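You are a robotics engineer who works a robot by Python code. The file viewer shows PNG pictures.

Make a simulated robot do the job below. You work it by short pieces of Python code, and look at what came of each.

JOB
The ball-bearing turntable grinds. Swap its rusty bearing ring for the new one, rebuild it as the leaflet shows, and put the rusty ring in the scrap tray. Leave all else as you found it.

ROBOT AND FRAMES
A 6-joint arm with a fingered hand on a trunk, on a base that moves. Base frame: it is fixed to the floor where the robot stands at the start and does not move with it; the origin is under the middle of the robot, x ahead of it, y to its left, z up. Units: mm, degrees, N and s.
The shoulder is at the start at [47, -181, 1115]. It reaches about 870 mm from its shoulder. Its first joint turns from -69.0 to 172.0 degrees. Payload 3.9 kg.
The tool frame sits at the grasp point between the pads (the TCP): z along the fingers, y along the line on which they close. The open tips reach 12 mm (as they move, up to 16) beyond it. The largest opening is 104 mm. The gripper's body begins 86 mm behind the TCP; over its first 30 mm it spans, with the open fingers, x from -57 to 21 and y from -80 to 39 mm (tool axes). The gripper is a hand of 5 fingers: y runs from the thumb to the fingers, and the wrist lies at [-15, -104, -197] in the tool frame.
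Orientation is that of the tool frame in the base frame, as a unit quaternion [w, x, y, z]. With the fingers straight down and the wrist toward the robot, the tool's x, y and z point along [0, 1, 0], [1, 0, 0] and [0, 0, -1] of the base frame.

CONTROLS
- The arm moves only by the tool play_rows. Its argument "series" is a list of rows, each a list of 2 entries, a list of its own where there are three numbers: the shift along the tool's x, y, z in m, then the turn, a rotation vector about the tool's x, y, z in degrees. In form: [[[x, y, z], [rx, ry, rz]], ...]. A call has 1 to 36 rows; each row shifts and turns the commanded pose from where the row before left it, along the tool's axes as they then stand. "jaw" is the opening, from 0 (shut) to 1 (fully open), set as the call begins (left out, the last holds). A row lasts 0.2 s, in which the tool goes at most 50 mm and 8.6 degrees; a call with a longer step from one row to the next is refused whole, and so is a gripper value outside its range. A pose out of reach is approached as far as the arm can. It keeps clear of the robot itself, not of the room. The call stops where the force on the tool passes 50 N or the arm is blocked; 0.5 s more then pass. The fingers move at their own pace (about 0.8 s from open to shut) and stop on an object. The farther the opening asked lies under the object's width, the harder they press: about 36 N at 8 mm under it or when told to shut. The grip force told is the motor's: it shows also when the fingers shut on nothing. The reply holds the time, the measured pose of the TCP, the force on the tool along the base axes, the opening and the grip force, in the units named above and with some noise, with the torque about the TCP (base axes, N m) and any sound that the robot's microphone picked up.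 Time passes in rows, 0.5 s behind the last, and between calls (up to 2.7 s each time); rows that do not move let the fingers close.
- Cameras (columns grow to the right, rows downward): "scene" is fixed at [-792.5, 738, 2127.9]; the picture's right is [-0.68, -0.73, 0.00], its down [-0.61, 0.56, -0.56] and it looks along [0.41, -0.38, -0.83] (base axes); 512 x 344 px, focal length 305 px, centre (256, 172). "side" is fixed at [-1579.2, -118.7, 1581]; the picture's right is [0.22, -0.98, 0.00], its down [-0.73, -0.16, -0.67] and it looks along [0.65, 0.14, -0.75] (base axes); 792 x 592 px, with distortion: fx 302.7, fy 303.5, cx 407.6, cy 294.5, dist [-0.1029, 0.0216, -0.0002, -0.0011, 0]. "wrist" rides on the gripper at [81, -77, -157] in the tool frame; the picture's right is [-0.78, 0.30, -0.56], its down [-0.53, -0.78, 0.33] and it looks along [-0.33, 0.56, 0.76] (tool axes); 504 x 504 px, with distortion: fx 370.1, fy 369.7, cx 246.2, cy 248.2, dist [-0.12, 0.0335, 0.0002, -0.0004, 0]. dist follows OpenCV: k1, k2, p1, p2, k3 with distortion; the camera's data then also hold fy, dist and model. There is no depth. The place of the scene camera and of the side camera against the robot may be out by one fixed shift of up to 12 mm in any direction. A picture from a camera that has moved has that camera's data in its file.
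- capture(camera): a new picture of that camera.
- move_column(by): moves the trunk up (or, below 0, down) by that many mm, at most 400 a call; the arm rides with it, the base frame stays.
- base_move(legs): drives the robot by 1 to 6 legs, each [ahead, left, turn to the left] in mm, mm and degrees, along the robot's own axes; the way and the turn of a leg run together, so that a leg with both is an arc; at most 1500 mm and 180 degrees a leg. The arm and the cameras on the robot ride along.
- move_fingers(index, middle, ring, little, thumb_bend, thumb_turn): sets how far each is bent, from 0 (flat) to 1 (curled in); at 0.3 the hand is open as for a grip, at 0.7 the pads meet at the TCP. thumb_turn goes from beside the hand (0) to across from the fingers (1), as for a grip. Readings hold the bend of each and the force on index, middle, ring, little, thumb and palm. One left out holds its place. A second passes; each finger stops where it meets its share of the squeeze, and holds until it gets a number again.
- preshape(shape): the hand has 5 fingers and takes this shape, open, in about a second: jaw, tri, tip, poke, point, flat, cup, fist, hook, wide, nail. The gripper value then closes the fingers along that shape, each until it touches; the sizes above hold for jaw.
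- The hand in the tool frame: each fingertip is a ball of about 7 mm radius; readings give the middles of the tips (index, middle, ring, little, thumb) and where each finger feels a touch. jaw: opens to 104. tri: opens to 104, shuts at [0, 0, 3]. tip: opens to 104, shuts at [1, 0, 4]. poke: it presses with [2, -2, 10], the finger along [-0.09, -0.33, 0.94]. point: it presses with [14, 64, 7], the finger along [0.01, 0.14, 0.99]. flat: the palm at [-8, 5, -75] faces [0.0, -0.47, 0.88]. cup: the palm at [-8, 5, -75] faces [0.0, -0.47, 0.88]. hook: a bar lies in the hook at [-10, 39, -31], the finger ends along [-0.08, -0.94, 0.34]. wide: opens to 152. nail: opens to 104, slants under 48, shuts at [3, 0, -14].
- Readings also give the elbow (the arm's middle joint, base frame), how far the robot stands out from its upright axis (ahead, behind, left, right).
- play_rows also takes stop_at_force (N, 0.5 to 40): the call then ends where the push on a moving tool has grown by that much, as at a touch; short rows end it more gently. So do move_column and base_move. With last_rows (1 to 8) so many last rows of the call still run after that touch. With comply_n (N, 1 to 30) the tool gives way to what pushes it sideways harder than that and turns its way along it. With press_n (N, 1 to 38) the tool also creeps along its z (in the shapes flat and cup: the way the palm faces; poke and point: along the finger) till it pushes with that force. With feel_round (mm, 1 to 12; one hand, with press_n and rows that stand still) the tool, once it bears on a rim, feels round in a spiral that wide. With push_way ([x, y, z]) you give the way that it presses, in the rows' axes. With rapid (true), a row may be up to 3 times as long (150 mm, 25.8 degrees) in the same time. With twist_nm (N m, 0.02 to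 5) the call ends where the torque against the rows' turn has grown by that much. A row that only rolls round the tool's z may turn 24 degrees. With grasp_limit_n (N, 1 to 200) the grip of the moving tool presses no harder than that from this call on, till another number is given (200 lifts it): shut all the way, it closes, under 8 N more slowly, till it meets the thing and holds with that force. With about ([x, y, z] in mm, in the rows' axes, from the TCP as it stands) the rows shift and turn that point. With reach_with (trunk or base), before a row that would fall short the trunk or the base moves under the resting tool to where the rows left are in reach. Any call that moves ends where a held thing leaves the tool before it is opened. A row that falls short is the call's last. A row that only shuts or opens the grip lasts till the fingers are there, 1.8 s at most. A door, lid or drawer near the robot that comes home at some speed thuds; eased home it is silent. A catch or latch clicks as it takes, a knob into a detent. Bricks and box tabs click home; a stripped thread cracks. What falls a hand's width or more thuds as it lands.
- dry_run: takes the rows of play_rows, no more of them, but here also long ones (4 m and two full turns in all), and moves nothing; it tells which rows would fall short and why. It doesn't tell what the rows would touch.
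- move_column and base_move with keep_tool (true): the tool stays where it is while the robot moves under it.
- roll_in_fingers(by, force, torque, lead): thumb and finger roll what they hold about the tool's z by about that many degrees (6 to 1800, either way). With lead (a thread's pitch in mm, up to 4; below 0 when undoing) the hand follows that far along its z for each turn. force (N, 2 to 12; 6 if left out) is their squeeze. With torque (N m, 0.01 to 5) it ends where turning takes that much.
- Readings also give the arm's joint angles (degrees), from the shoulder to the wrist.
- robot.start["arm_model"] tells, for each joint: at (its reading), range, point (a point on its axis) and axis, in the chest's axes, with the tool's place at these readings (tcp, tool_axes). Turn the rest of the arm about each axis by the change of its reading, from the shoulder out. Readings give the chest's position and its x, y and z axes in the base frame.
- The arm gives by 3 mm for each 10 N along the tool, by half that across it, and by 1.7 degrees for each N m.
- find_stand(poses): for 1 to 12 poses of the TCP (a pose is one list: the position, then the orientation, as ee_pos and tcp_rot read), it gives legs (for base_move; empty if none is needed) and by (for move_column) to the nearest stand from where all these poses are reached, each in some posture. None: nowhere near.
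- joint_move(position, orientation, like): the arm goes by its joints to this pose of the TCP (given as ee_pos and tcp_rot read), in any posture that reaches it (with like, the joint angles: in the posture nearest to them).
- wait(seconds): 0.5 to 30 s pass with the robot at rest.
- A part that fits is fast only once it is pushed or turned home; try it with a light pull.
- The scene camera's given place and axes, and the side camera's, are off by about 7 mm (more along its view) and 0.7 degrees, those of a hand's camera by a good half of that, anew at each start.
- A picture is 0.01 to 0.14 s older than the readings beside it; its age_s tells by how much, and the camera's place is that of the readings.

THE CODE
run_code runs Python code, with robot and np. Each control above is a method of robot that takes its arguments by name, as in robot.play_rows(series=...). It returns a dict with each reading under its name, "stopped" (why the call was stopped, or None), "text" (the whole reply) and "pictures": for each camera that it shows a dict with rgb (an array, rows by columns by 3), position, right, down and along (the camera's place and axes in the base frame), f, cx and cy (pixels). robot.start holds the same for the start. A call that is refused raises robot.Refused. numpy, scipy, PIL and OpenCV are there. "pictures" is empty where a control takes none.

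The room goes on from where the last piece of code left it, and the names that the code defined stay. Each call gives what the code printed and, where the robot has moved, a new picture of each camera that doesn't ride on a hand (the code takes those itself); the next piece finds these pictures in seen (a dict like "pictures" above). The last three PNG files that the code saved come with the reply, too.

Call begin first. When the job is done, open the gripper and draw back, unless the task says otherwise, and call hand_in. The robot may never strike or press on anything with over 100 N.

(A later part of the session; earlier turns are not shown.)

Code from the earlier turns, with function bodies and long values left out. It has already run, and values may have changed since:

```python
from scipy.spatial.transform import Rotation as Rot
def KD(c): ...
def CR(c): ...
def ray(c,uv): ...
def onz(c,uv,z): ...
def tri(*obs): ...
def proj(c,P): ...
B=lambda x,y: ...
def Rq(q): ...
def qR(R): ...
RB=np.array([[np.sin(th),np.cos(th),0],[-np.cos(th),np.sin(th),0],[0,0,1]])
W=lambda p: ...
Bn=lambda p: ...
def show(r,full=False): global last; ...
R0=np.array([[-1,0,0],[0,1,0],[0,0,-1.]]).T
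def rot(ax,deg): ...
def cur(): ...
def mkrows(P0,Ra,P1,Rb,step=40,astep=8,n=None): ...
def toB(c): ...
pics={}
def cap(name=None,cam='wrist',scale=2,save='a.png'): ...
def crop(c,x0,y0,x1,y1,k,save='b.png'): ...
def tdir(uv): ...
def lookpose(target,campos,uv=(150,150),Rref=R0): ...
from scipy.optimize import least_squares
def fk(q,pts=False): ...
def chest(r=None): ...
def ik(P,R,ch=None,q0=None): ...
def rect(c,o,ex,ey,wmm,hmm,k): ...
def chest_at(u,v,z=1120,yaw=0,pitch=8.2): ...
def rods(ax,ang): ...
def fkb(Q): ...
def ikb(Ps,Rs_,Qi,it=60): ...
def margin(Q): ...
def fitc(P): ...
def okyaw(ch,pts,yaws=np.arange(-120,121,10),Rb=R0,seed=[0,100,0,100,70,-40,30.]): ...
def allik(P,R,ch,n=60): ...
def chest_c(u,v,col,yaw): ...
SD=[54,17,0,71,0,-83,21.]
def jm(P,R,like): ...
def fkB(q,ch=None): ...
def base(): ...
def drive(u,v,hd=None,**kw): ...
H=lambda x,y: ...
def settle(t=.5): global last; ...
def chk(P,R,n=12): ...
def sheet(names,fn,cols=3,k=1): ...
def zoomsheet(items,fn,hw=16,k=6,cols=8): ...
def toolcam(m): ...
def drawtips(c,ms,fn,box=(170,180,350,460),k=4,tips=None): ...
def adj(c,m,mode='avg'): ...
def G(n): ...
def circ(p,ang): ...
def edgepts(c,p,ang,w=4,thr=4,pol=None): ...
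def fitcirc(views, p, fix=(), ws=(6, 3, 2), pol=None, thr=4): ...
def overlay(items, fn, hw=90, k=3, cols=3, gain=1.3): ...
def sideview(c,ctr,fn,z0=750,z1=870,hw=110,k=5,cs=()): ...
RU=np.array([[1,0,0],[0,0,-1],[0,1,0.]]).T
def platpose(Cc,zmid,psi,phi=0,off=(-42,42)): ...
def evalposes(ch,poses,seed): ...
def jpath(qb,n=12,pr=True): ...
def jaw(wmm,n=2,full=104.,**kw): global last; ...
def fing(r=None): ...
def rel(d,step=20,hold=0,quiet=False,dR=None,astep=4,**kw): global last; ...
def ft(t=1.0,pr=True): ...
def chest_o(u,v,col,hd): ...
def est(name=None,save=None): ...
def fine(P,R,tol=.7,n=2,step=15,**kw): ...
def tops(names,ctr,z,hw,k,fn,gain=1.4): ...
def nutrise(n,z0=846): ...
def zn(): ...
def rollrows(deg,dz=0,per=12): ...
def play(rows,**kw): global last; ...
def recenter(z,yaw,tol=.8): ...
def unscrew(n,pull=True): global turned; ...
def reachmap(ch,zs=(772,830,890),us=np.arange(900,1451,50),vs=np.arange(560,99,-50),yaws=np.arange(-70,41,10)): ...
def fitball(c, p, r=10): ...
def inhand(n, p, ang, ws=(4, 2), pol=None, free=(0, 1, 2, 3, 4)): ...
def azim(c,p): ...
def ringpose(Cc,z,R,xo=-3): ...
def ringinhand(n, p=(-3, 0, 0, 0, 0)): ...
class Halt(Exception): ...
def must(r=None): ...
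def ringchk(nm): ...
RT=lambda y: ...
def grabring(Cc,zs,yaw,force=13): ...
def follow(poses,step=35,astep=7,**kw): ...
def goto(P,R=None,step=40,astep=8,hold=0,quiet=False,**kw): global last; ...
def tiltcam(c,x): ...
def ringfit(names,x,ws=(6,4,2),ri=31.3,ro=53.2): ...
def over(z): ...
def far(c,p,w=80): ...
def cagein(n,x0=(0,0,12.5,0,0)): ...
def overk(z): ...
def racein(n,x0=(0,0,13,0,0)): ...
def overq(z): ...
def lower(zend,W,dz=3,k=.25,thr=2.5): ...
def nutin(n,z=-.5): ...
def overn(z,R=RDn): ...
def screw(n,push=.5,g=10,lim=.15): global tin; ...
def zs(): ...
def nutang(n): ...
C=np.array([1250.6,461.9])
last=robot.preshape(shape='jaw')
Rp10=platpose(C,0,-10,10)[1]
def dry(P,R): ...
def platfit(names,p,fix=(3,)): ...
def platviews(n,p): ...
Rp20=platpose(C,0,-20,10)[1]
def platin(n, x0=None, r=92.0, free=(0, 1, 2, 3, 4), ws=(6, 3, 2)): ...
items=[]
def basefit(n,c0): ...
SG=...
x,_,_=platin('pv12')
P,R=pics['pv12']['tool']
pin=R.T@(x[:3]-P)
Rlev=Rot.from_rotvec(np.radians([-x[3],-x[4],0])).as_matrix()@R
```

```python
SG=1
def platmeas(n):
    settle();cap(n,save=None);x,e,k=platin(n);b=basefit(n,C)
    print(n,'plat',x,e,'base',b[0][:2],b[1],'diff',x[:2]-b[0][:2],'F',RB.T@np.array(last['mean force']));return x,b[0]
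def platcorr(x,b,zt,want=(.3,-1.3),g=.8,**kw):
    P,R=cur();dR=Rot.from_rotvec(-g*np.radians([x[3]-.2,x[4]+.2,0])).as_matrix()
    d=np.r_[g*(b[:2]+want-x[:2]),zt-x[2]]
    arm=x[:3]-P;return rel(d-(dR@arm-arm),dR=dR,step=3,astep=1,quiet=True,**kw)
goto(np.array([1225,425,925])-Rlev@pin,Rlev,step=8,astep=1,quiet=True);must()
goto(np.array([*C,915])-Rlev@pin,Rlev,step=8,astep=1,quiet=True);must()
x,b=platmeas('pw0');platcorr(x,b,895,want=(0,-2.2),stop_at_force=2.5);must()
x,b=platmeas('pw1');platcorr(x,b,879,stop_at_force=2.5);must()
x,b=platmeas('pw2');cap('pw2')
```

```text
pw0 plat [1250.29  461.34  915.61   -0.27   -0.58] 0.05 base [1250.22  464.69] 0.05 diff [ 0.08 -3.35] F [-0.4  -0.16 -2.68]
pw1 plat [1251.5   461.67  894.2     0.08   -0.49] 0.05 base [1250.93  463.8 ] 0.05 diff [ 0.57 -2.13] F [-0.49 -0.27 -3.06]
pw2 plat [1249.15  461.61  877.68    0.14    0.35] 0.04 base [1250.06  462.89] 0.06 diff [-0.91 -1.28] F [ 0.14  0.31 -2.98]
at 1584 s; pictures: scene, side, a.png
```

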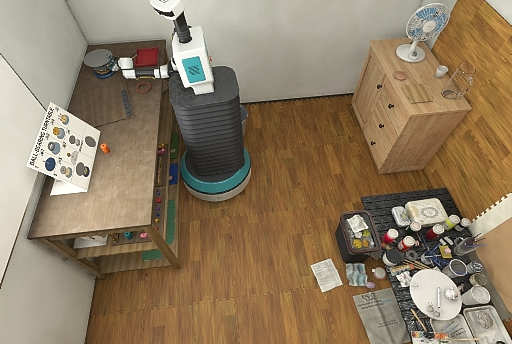

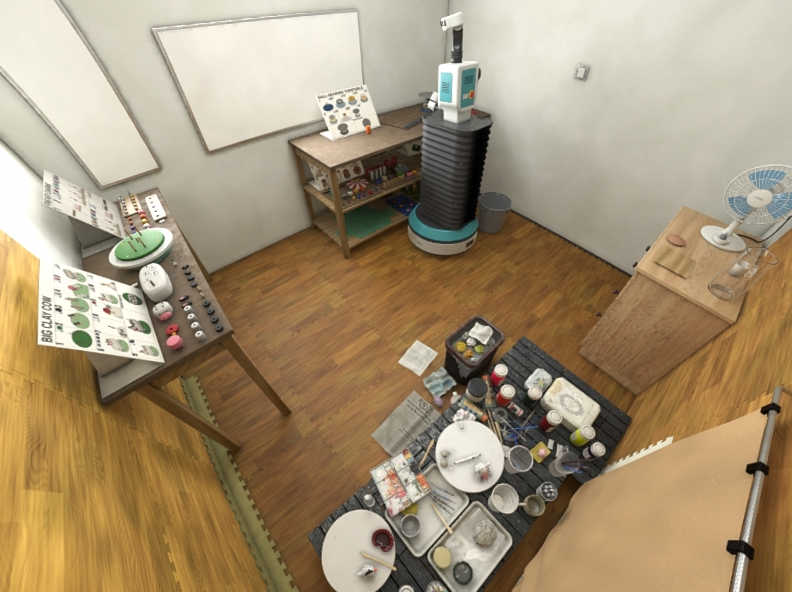

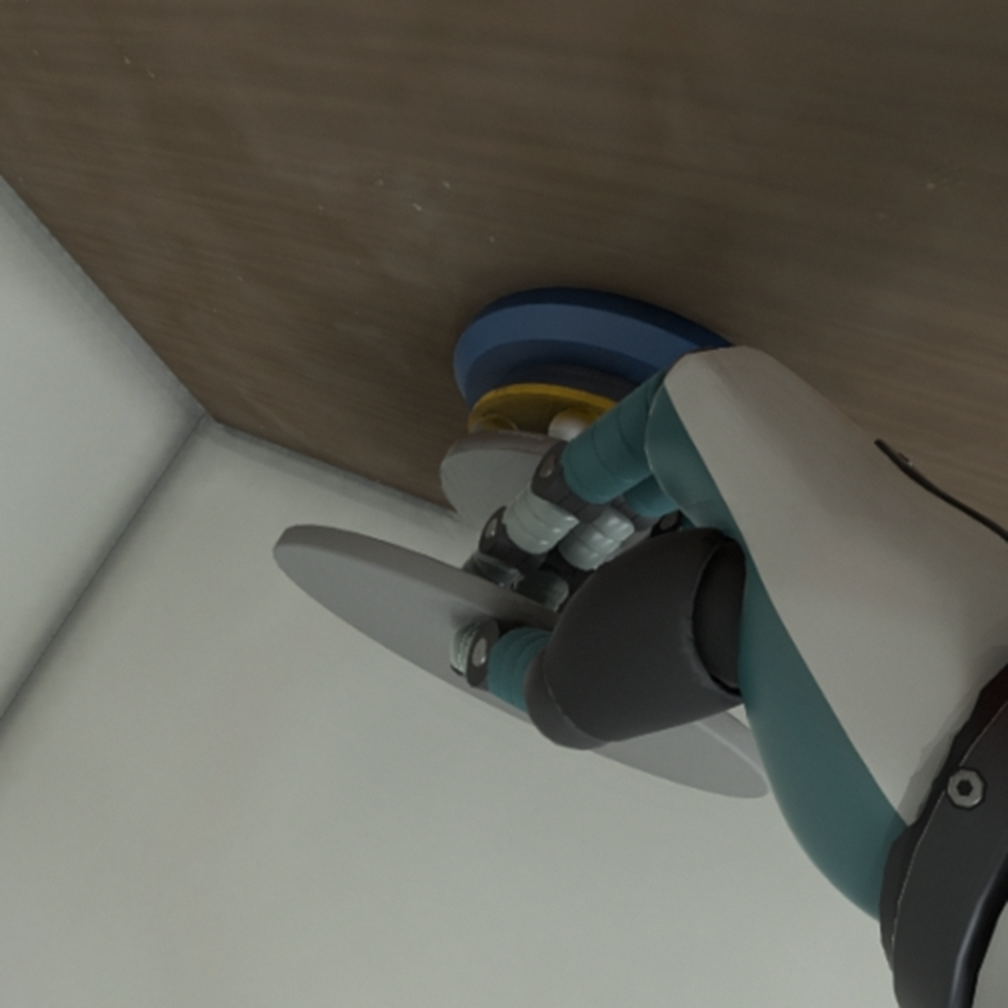

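```python
platcorr(x,b,874,want=(.5,-1.0),stop_at_force=2.5);must()
x,b=platmeas('pw3')
for i,zt in enumerate([870,866,862,859]):
    platcorr(x,b,zt,want=(.5,-.9),g=.5,stop_at_force=2.5);st=last['stopped']
    x,b=platmeas('pw4');F=RB.T@np.array(last['mean force'])
    if st or F[2]>-1.2: print(st);break
cap('pw4');fing()
```

```text
pw3 plat [1250.59  462.17  874.12    0.12   -0.06] 0.05 base [1251.11  463.42] 0.11 diff [-0.52 -1.25] F [ 0.07  0.   -3.32]
pw4 plat [1251.43  461.4   870.4     0.54   -0.47] 0.05 base [1249.71  462.05] 0.18 diff [ 1.72 -0.65] F [-0.12  0.22 -2.08]
pw4 plat [1250.86  461.48  867.53    0.11   -0.27] 0.05 base [1250.42  462.99] 0.04 diff [ 0.44 -1.51] F [ 0.16 -0.24 -2.85]
pw4 plat [1251.37  461.74  860.99    0.02   -0.04] 0.05 base [1250.18  461.77] 0.05 diff [ 1.19 -0.03] F [-0.51 -0.51 -2.47]
pw4 plat [1251.81  461.69  859.51    0.12   -0.09] 0.05 base [1250.86  462.35] 0.16 diff [ 0.95 -0.66] F [-0.12 -0.07 -2.8 ]
w 1.9 gf 20.1 ff [11.3, 7.1, 4.3, 0.1, 20.2, 0.0] tips [[6.2, 8.0, 3.7], [-11.0, 7.9, 4.3], [-27.6, 6.5, -0.1], [-43.1, 3.8, -13.7], [0.1, -9.9, 3.1]] {'touch': [[7.0, 2.3, 5.2], [-10.7, 2.7, 5.0], [-26.9, 1.2, 2.2], None, [0.2, -4.7, 1.1]]}
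at 1590 s; pictures: scene, side, a.png
```

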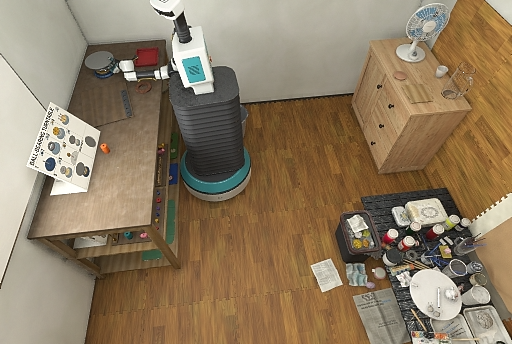

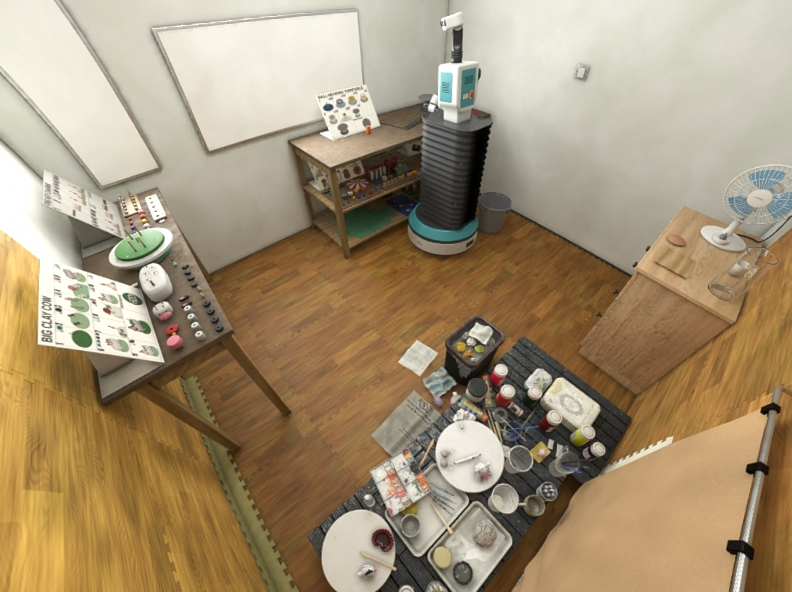

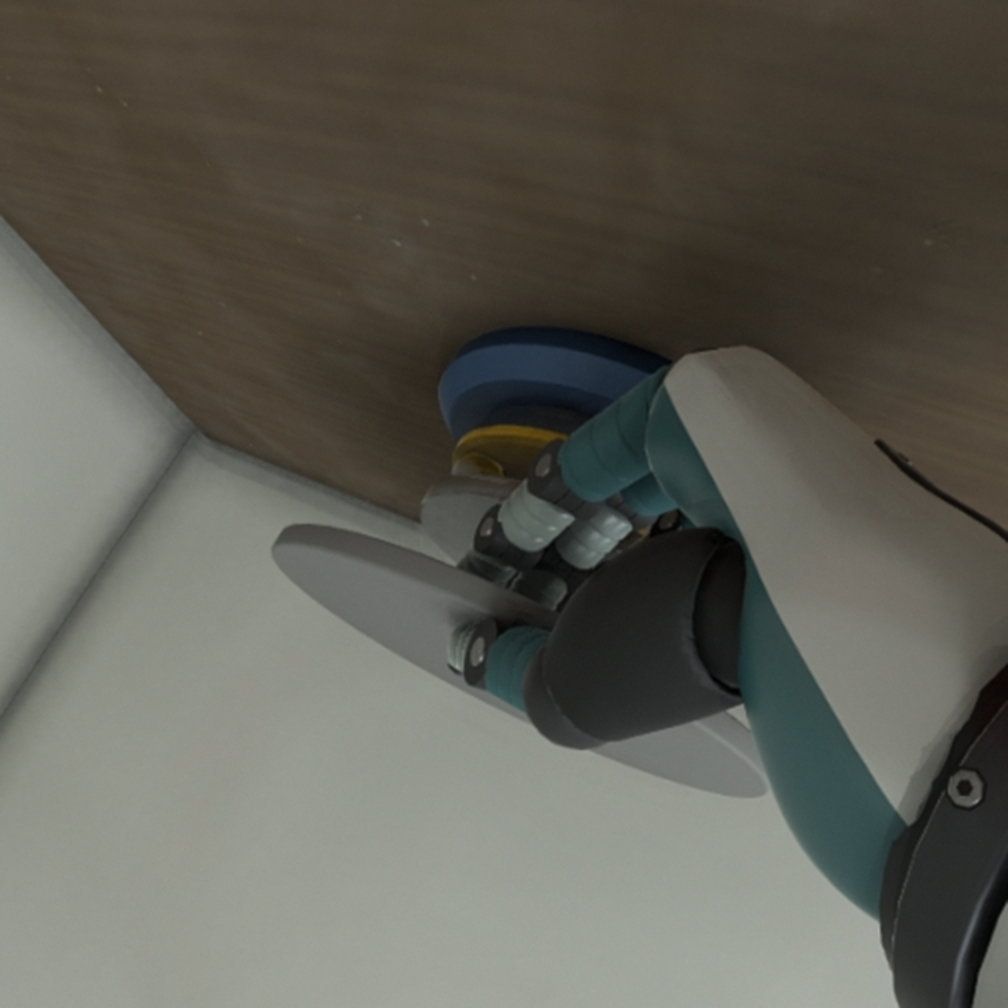

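```python
for i in range(7):
    rel([0,0,-1.1],quiet=True);x,b=platmeas('pw5');F=RB.T@np.array(last['mean force'])
    if F[2]>-.7: break
print(cur()[0],last['ft_torque'])
jaw(18,5);ft(.5);fing();x,b=platmeas('pw6');cap('pw6');print(cur()[0])
```

```text
pw5 plat [1250.42  462.84  857.06    0.2     0.04] 0.06 base [1249.13  462.64] 0.17 diff [1.29 0.2 ] F [-0.15 -0.48 -2.85]
pw5 plat [1250.91  461.85  856.87    0.28   -0.39] 0.05 base [1250.18  462.33] 0.19 diff [ 0.73 -0.48] F [-0.04 -0.5  -1.96]
pw5 plat [1250.2   461.34  857.45    0.84   -0.36] 0.06 base [1249.81  462.71] 0.05 diff [ 0.4  -1.36] F [ 0.02 -0.18 -1.19]
pw5 plat [1329.58  578.52  835.64    6.25   -4.49] 0.12 base [1249.92  462.92] 0.2 diff [ 79.66 115.61] F [-0.39 -1.57  0.63]
[1246.13  389.48  850.2 ] [-0.1, 0.07, -0.01]
P [1244.69  388.07  849.  ] Fmean [-2.19, -4.07, 1.78] T [-0.113, 0.054, 0.12] w 16.6 gf 0.0 ff [0.0, 0.0, 5.3, 0.1, 0.0, 0.0] 
w 16.6 gf 0.0 ff [0.0, 0.0, 5.3, 0.1, 0.0, 0.0] tips [[6.0, 16.1, 3.5], [-11.0, 15.3, 3.7], [-28.0, 17.2, 1.6], [-43.1, 18.8, -12.4], [-0.3, -17.0, 2.4]] {'touch': [None, None, [-31.2, 30.4, -3.2], None, None]}
pw6 plat [1250.18  459.41  853.64    0.39    0.02] 0.13 base [1250.24  462.65] 0.08 diff [-0.06 -3.24] F [-1.85 -3.61  0.97]
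[1245.79  390.47  848.6 ]
at 1598 s; pictures: scene, side, a.png
```

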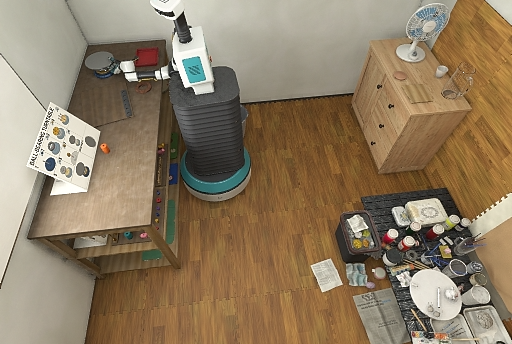

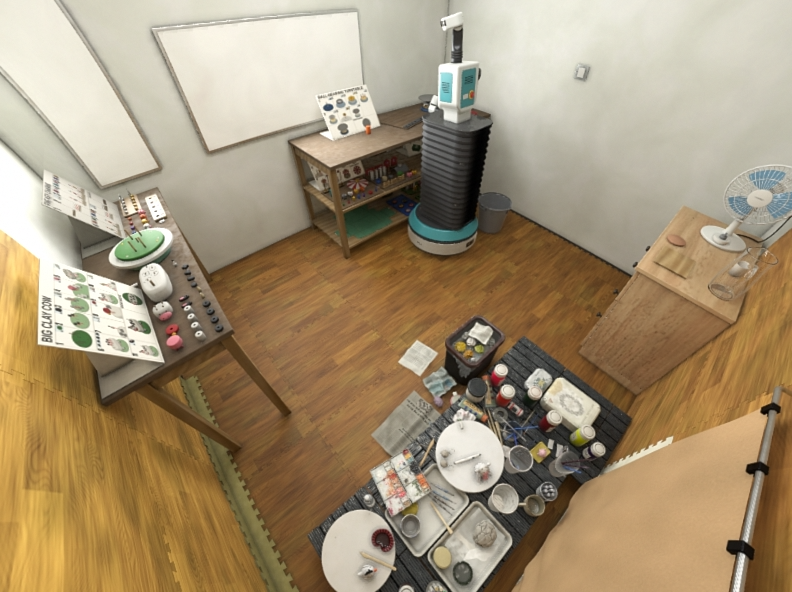

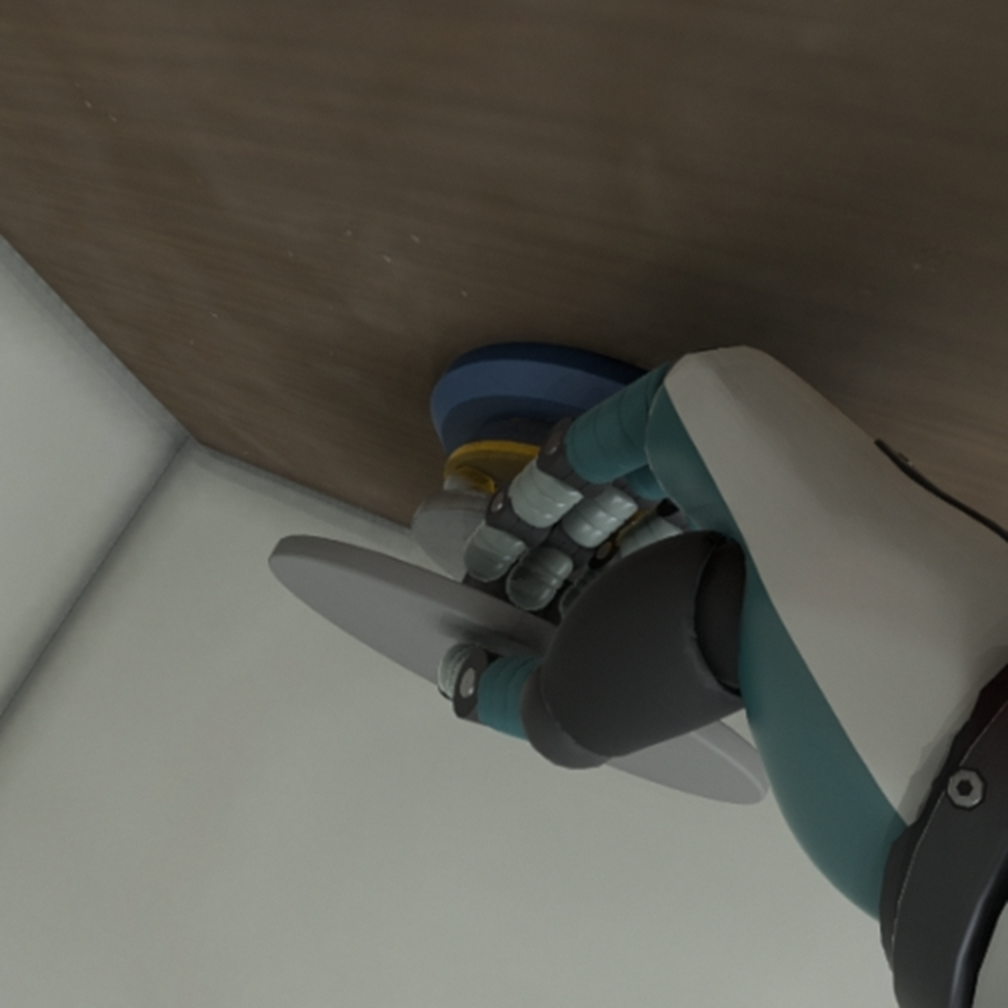

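```python
a_=rot('z',-40)@np.array([0,1,0])
rel(-a_*6+[0,0,2.2],step=2,quiet=True);ft(.5);fing()
rel(-a_*60,step=4,stop_at_force=3);ft(.5);fing();must()
cap('pw7',save='b.png')
goto([1200.5,330.6,850.8],pics['pu3']['tool'][1],step=6,astep=2,quiet=True,stop_at_force=3);must();settle();cap('pw8')
for n,c0 in(('pu3',(1255.5,460.2)),('pw8',C),('pw7',C)):
    print(n,platin(n,[*c0,856.4,0,0]),basefit(n,c0))
sheet(['pu3','pw8'],'b.png',cols=2,k=1.8)
```

```text
P [1242.15  386.11  852.1 ] Fmean [-0.23, -0.02, 0.22] T [-0.002, -0.014, 0.03] w 16.6 gf 0.1 ff [0.1, 0.0, 0.0, 0.0, 0.1, 0.1] 
w 16.6 gf 0.1 ff [0.1, 0.0, 0.0, 0.0, 0.1, 0.1] tips [[6.0, 16.1, 3.5], [-11.0, 15.3, 3.7], [-28.6, 17.4, 0.8], [-43.1, 18.8, -12.4], [-0.3, -17.0, 2.4]] {}
t 1603.1 P [1203.58  340.66  850.6 ] z [0.63, 0.735, 0.251] y [0.169, 0.185, -0.968] F [-0.26  0.18  0.2 ] w 16.6 gf 0.0 stop None
P [1203.6  340.8  850.6] Fmean [0.19, 0.2, 0.07] T [0.014, -0.002, -0.02] w 16.6 gf 0.0 ff [0.0, 0.1, 0.0, 0.1, 0.0, 0.1] 
w 16.6 gf 0.0 ff [0.0, 0.1, 0.0, 0.1, 0.0, 0.1] tips [[6.0, 16.1, 3.5], [-11.0, 15.3, 3.7], [-28.6, 17.4, 0.8], [-43.1, 18.8, -12.4], [-0.3, -17.0, 2.4]] {}
pu3 (array([1251.71,  453.14,  858.72,    0.14,   -0.13]), 0.04, 77) (array([1256.36,  461.88,  760.5 ,   74.  ]), 0.04, 59)
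pw8 (array([1249.41,  460.93,  857.08,    0.19,   -0.19]), 0.08, 109) (array([1249.38,  462.63,  760.5 ,   74.  ]), 0.17, 58)
pw7 (array([1257.21,  471.08,  855.54,    0.51,   -0.38]), 0.06, 85) (array([1249.74,  462.09,  760.5 ,   74.  ]), 0.03, 57)
at 1606 s; pictures: scene, side, a.png, b.png
```

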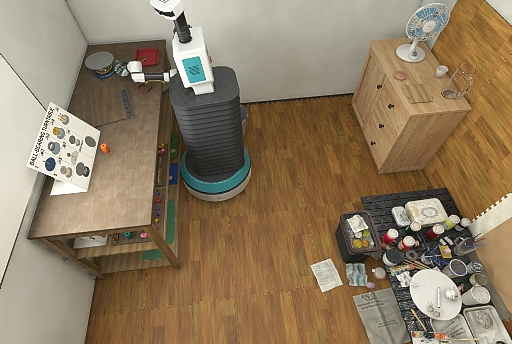

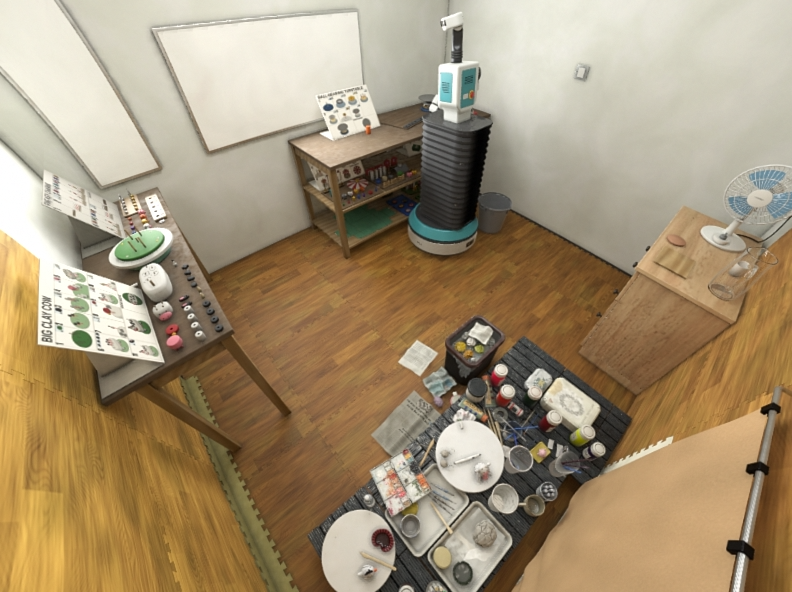

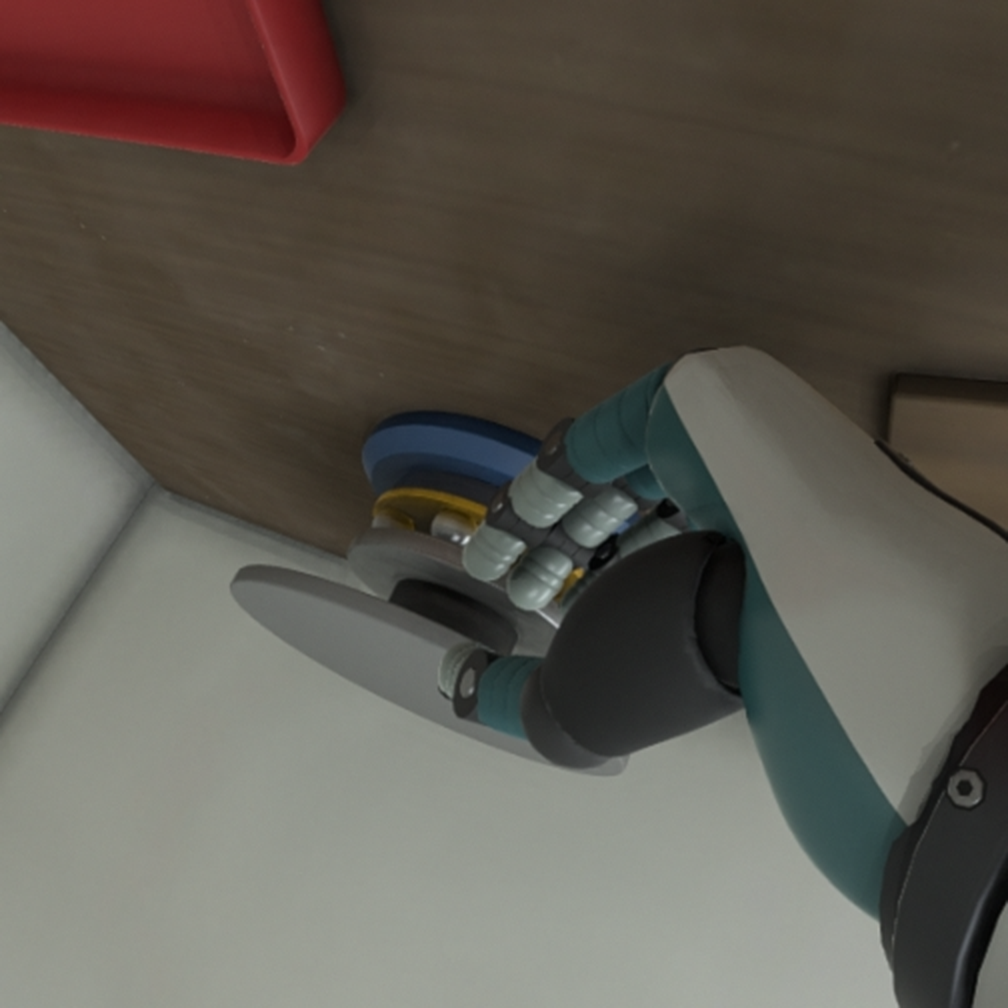

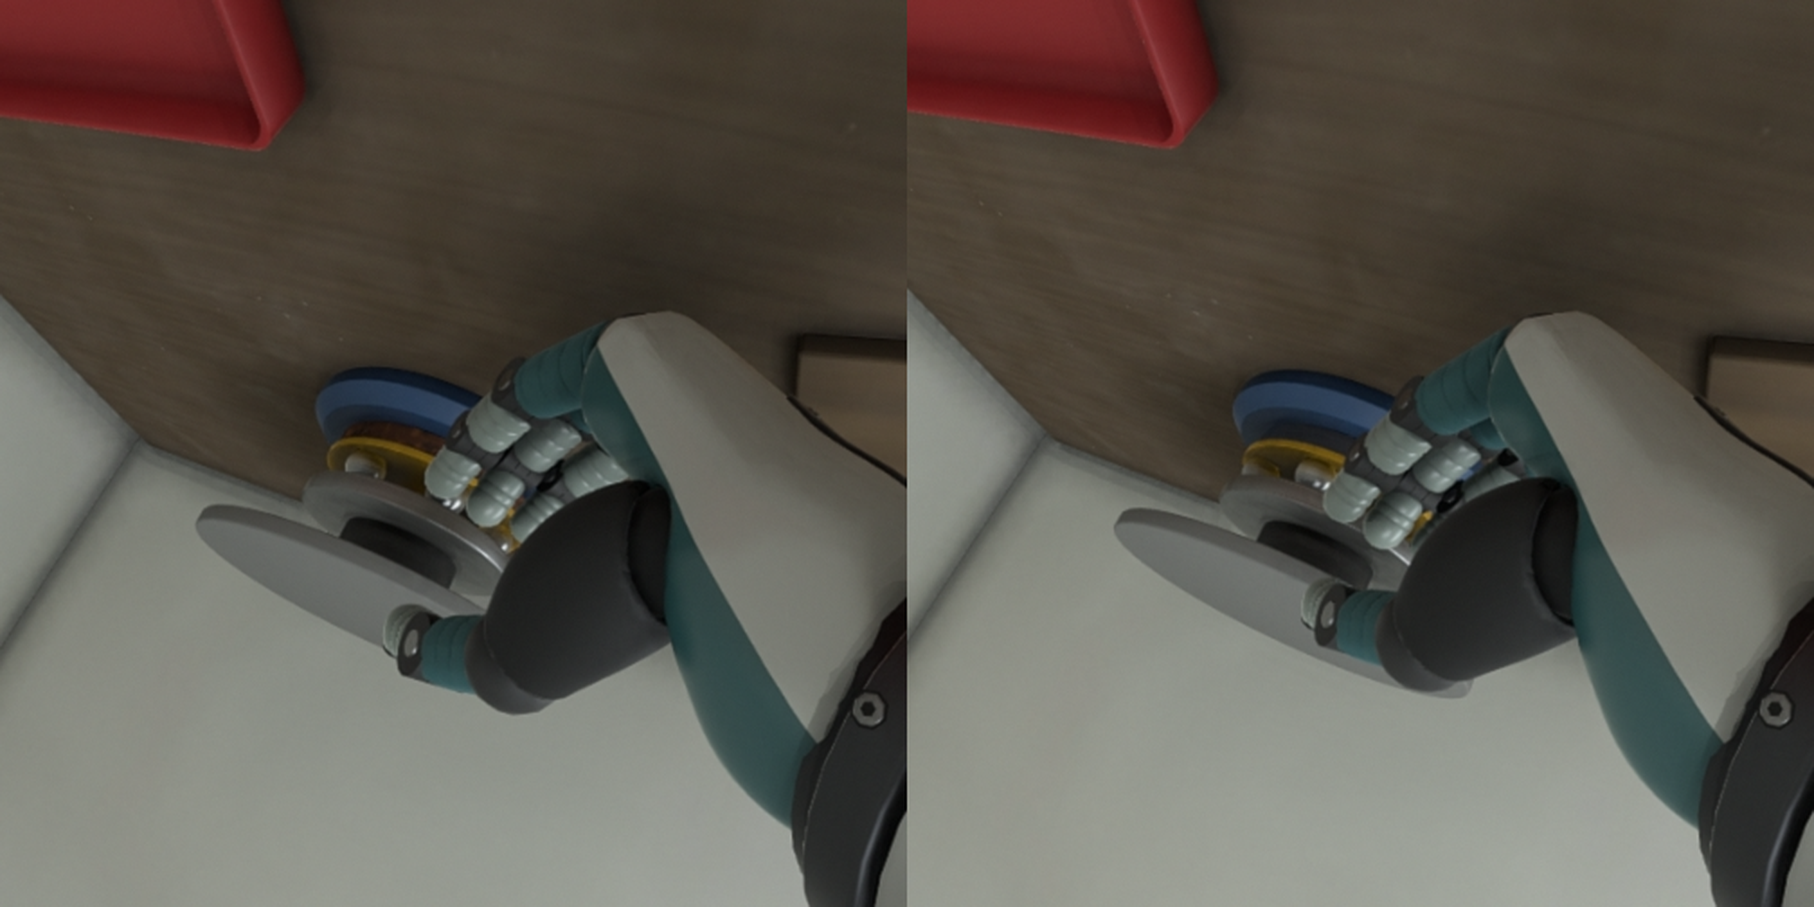

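```python
for n,c0 in(('pu3',(1255.5,460.2)),('pw8',(1249.9,461.3))): print(n,platin(n,[*c0,856.4,0,0],free=(2,3,4)))
goto([1175,305,870],cur()[1],step=10,quiet=True);must()
P2,R2=pics['pu2']['tool'];P2=P2+[10,15,0];print(chk(P2,R2))
goto([1165,315,960],R2,step=20,astep=4,quiet=True);must();goto(P2,R2,quiet=True);must();settle();cap('pw9')
for n,c0 in(('pu2',(1255.5,460.2)),('pw9',(1249.9,461.3))): print(n,platin(n,[*c0,856.4,0,0],free=(2,3,4)),platin(n,[*c0,856.4,0,0]))
print(chest()[0],chest_o(*base()[:2],60,base()[2])[0])
res=[]
for bu,bv in[(777,-232),(770,-270),(760,-300),(745,-330),(730,-360)]:
  for hd in(0,-10,-20,-30,-40):
    for col in(60,100,140):
        ch=chest_o(bu,bv,col,hd);row=[]
        for pts in([[1034.5,173,771],[1034.5,173,810]],[[1356,172,772],[1356,172,810]]):
            cp,cr=ch;ys=np.arange(-110,21,10);G_=[(p,y) for p in pts for y in ys]
            Ps=np.array([cr.T@(np.array(p,float)-cp) for p,y in G_]);Rs_=np.array([cr.T@rot('z',y)@R0 for p,y in G_])
            Q,e,sv,ps=ikb(Ps,Rs_,np.tile(SD,(len(G_),1)),40);ez=(cp+ps[:,2]@cr.T)[:,2]
            ok=((e<1)&(margin(Q)>4)&(sv>30)&(Q[:,1]>3)&(ez>830)).reshape(2,-1).all(0)
            row.append(''.join('#' if o else '.' for o in ok))
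        if '#' in row[0] and '#' in row[1]: print(bu,bv,hd,col,*row)
```

```text
pu3 (array([1255.5 ,  460.2 ,  857.15,    0.38,   -0.52]), 0.08, 71)
pw8 (array([1249.9 ,  461.3 ,  857.08,    0.19,   -0.11]), 0.08, 109)
(array([  21.02,    7.38,    0.  ,  116.75,  -23.77,  -89.02, -149.31]), array([ 0. , 22.7, 82. ]), array([984.04, -62.45, 865.52]))
pu2 (array([1255.5 ,  460.2 ,  858.05,    0.87,   -0.24]), 0.28, 99) (array([1253.08,  455.72,  860.72,    0.17,   -0.13]), 0.06, 105)
pw9 (array([1249.9 ,  461.3 ,  859.69,    0.45,    0.11]), 0.09, 95) (array([1248.59,  459.84,  860.55,    0.25,   -0.06]), 0.06, 96)
[ 778.42 -238.33 1174.5 ] [ 776.86 -234.71 1183.  ]
777 -232 0 60 ..........#### ######........
777 -232 0 100 ..........#### ##############
777 -232 0 140 ..........#### ##############
777 -232 -10 60 .............# ##############
770 -270 0 60 ..........#### ##############
770 -270 0 100 ..........#### ##############
770 -270 0 140 ..........#### ##############
760 -300 0 60 .........##### ##############
760 -300 0 100 ..........#### #############.
760 -300 0 140 ..........#### .###########..
760 -300 -10 60 .............# ##############
745 -330 0 60 .........##### #############.
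745 -330 0 100 .........##### ..##########..
745 -330 0 140 .........##### ...#######....
745 -330 -10 60 .............# ..##########..
745 -330 -10 100 .............# ....######....
730 -360 0 60 ........###### ..#########...
730 -360 0 100 ........###### ....#####.....
730 -360 -10 60 .............# ....######....
at 1611 s; pictures: scene, side, a.png
```

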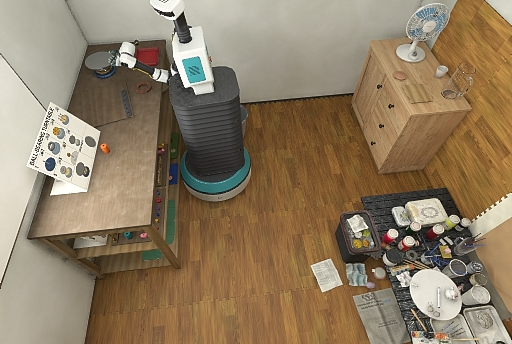

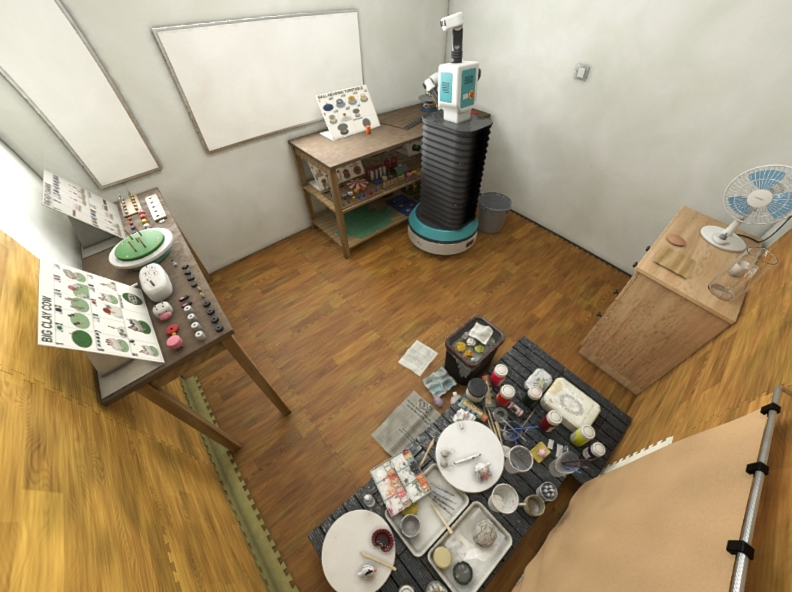

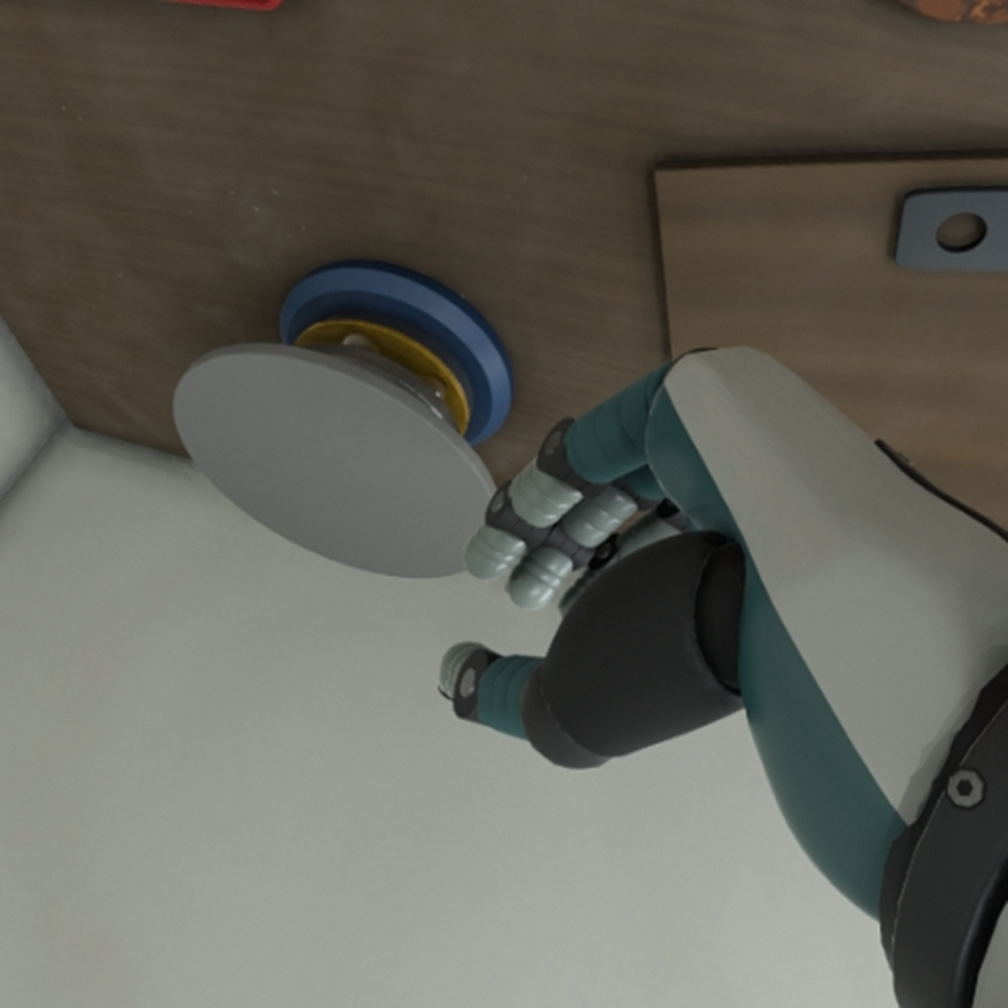

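```python
np.set_printoptions(precision=1)
path=jpath([37.5,25.2,0,116.9,7.1,-115.4,28.6])
follow(path);must()
drive(745,-325,1,stop_at_force=10);must()
last=robot.preshape(shape='wide');jaw(121,3,full=152,grasp_limit_n=200)
print(cur(),last['joint angles'],chest()[0])
np.set_printoptions(precision=2)
Cu=np.array([1034.5,173]);Ct=np.array([1356,172.])
ch=chest();q=np.array(SD,float)
for y0 in(-20,-10,0,10):
    poses=[([*Cu,771],RT(y0))]+[([*(Cu+(Ct-Cu)*t),808],RT(y0+(-60-y0)*t)) for t in np.linspace(0,1,6)]+[([*Ct,772],RT(-60))]
    Q,e,m,sv,ez=evalposes(ch,poses,q);print(y0,round(e,1),round(m),round(sv),round(ez),'q2',Q[:,1].round(),'q1',Q[:,0].round())
```

```text
[  22.7    7.5    0.   117.2  -22.3  -91.5 -135.4] [1131.6  313.5  973.8] cam 1037.0 elb 869.0 sv [83.]
[  24.1    9.1    0.   117.2  -19.6  -93.7 -120.5] [1138.   309.2  972.6] cam 1027.0 elb 874.0 sv [81.]
[  25.4   10.7    0.   117.1  -17.   -95.8 -105.6] [1142.1  304.6  970.8] cam 1020.0 elb 879.0 sv [79.]
[ 26.8  12.3   0.  117.1 -14.3 -98.  -90.7] [1143.7  300.2  968.8] cam 1018.0 elb 884.0 sv [76.]
[  28.1   13.9    0.   117.1  -11.6 -100.2  -75.8] [1143.   296.1  967.2] cam 1020.0 elb 889.0 sv [73.]
[  29.4   15.5    0.   117.1   -8.9 -102.3  -60.9] [1140.3  292.8  966.6] cam 1028.0 elb 895.0 sv [70.]
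[  30.8   17.2    0.   117.    -6.3 -104.5  -45.9] [1136.   290.3  967.4] cam 1041.0 elb 901.0 sv [67.]
[  32.1   18.8    0.   117.    -3.6 -106.7  -31. ] [1130.5  288.9  969.8] cam 1058.0 elb 908.0 sv [64.]
[  33.5   20.4    0.   117.    -0.9 -108.9  -16.1] [1124.5  288.6  974.1] cam 1079.0 elb 915.0 sv [62.]
[  34.8   22.     0.   117.     1.8 -111.    -1.2] [1118.6  289.5  980.3] cam 1102.0 elb 922.0 sv [59.]
[  36.2   23.6    0.   116.9    4.4 -113.2   13.7] [1113.4  291.3  988.4] cam 1127.0 elb 929.0 sv [56.]
[  37.5   25.2    0.   116.9    7.1 -115.4   28.6] [1109.4  294.1  998.2] cam 1152.0 elb 937.0 sv [54.]
t 1623.9 P [1110.3  294.5  996.8] z [0.018, 0.03, -0.999] y [0.442, 0.896, 0.034] F [-0.1  0.4  0.2] w 16.6 gf 0.1 stop None
t 1627.2 P [1110.6  179.5  997.3] z [0.019, 0.029, -0.999] y [0.5, 0.865, 0.034] F [-0.3  0.5 -0.5] w 16.6 gf 0.0 stop None
base [ 744.  -328.1    1.4]
(array([1110.3,  179.7,  997.4]), array([[-0.9,  0.5,  0. ],
       [ 0.5,  0.9,  0. ],
       [-0. ,  0. , -1. ]])) [37.5, 24.4, 0.0, 117.4, 5.8, -115.4, 28.2] [ 746.6 -332.2 1174.6]
-20 0.0 28 73 851 q2 [ 8.  8. 19. 29. 37. 41. 43. 40.] q1 [12. 15. 14. 14. 15. 18. 24. 24.]
-10 0.0 30 73 854 q2 [12. 13. 23. 32. 38. 42. 43. 40.] q1 [11. 14. 13. 12. 14. 17. 24. 24.]
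0 0.0 30 73 859 q2 [16. 18. 27. 35. 40. 43. 43. 40.] q1 [11. 13. 12. 11. 12. 17. 24. 24.]
10 0.0 30 72 867 q2 [21. 23. 31. 38. 42. 44. 43. 40.] q1 [11. 13. 11. 10. 11. 16. 24. 24.]
at 1630 s; pictures: scene, side
```

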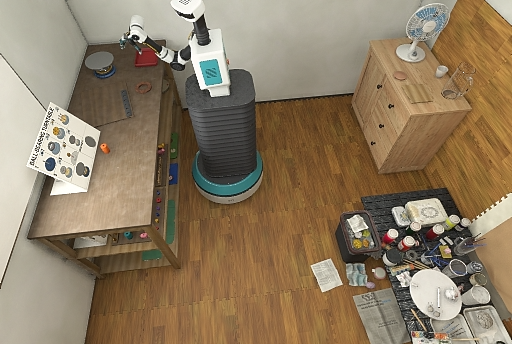

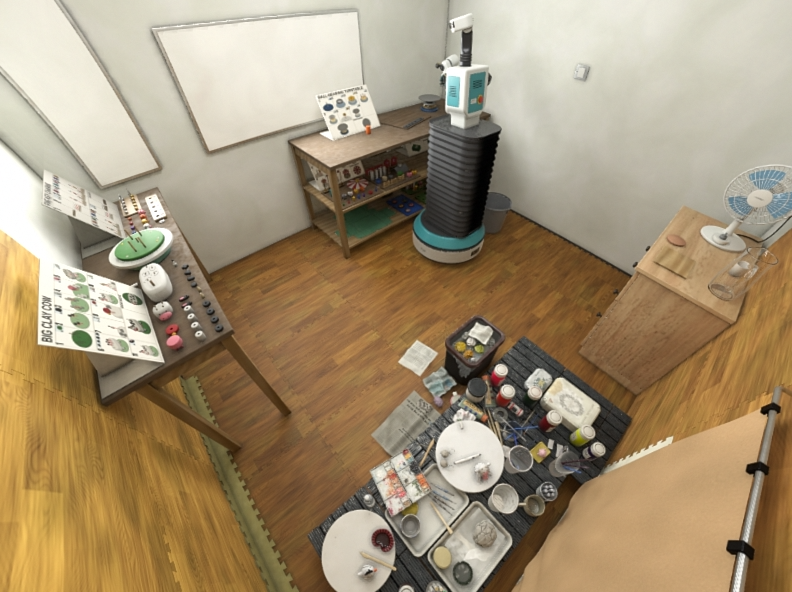

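```python
goto([1356,172,880],RT(-60),step=30,astep=5,quiet=True);must();settle();cap('ty1',save='a.png')
goto([1390,150,880],RT(-45),step=30,astep=5,quiet=True);must();settle();cap('ty2',save=None)
goto([1200,172,850],RT(-40),step=30,astep=5,quiet=True);must()
goto([1050,165,835],RT(-18),step=25,astep=5,quiet=True);must();settle();cap('ru1',save='b.png');show(last)
print(ringfit(['ru1'],[*Cu,771.5,0,0]))
tops(['ty1','ty2'],[1356,172],782,130,3,'c.png')
```

```text
t 1638.9 P [1048.24  162.66  837.  ] z [0.002, 0.012, -1.0] y [0.311, 0.95, 0.013] F [-0.42  0.07 -0.2 ] w 122.1 gf 0.0 stop None
(array([1036.31,  173.77,  771.43,   -0.2 ,    1.05]), 0.21, 175)
Traceback (most recent call last):
  File "code156", line 6, in <module>
    tops(['ty1','ty2'],[1356,172],782,130,3,'c.png')
    ~~~~^^^^^^^^^^^^^^^^^^^^^^^^^^^^^^^^^^^^^^^^^^^^
  File "code59", line 4, in tops
    Image.fromarray(np.clip(np.hstack([top(G(n),ctr,z,hw,k) for n in names])*gain,0,255).astype('u1')).save(fn)
                                       ~~~^^^^^^^^^^^^^^^^^
TypeError: 'numpy.ndarray' object is not callable
at 1639 s; pictures: scene, side, a.png, b.png
```

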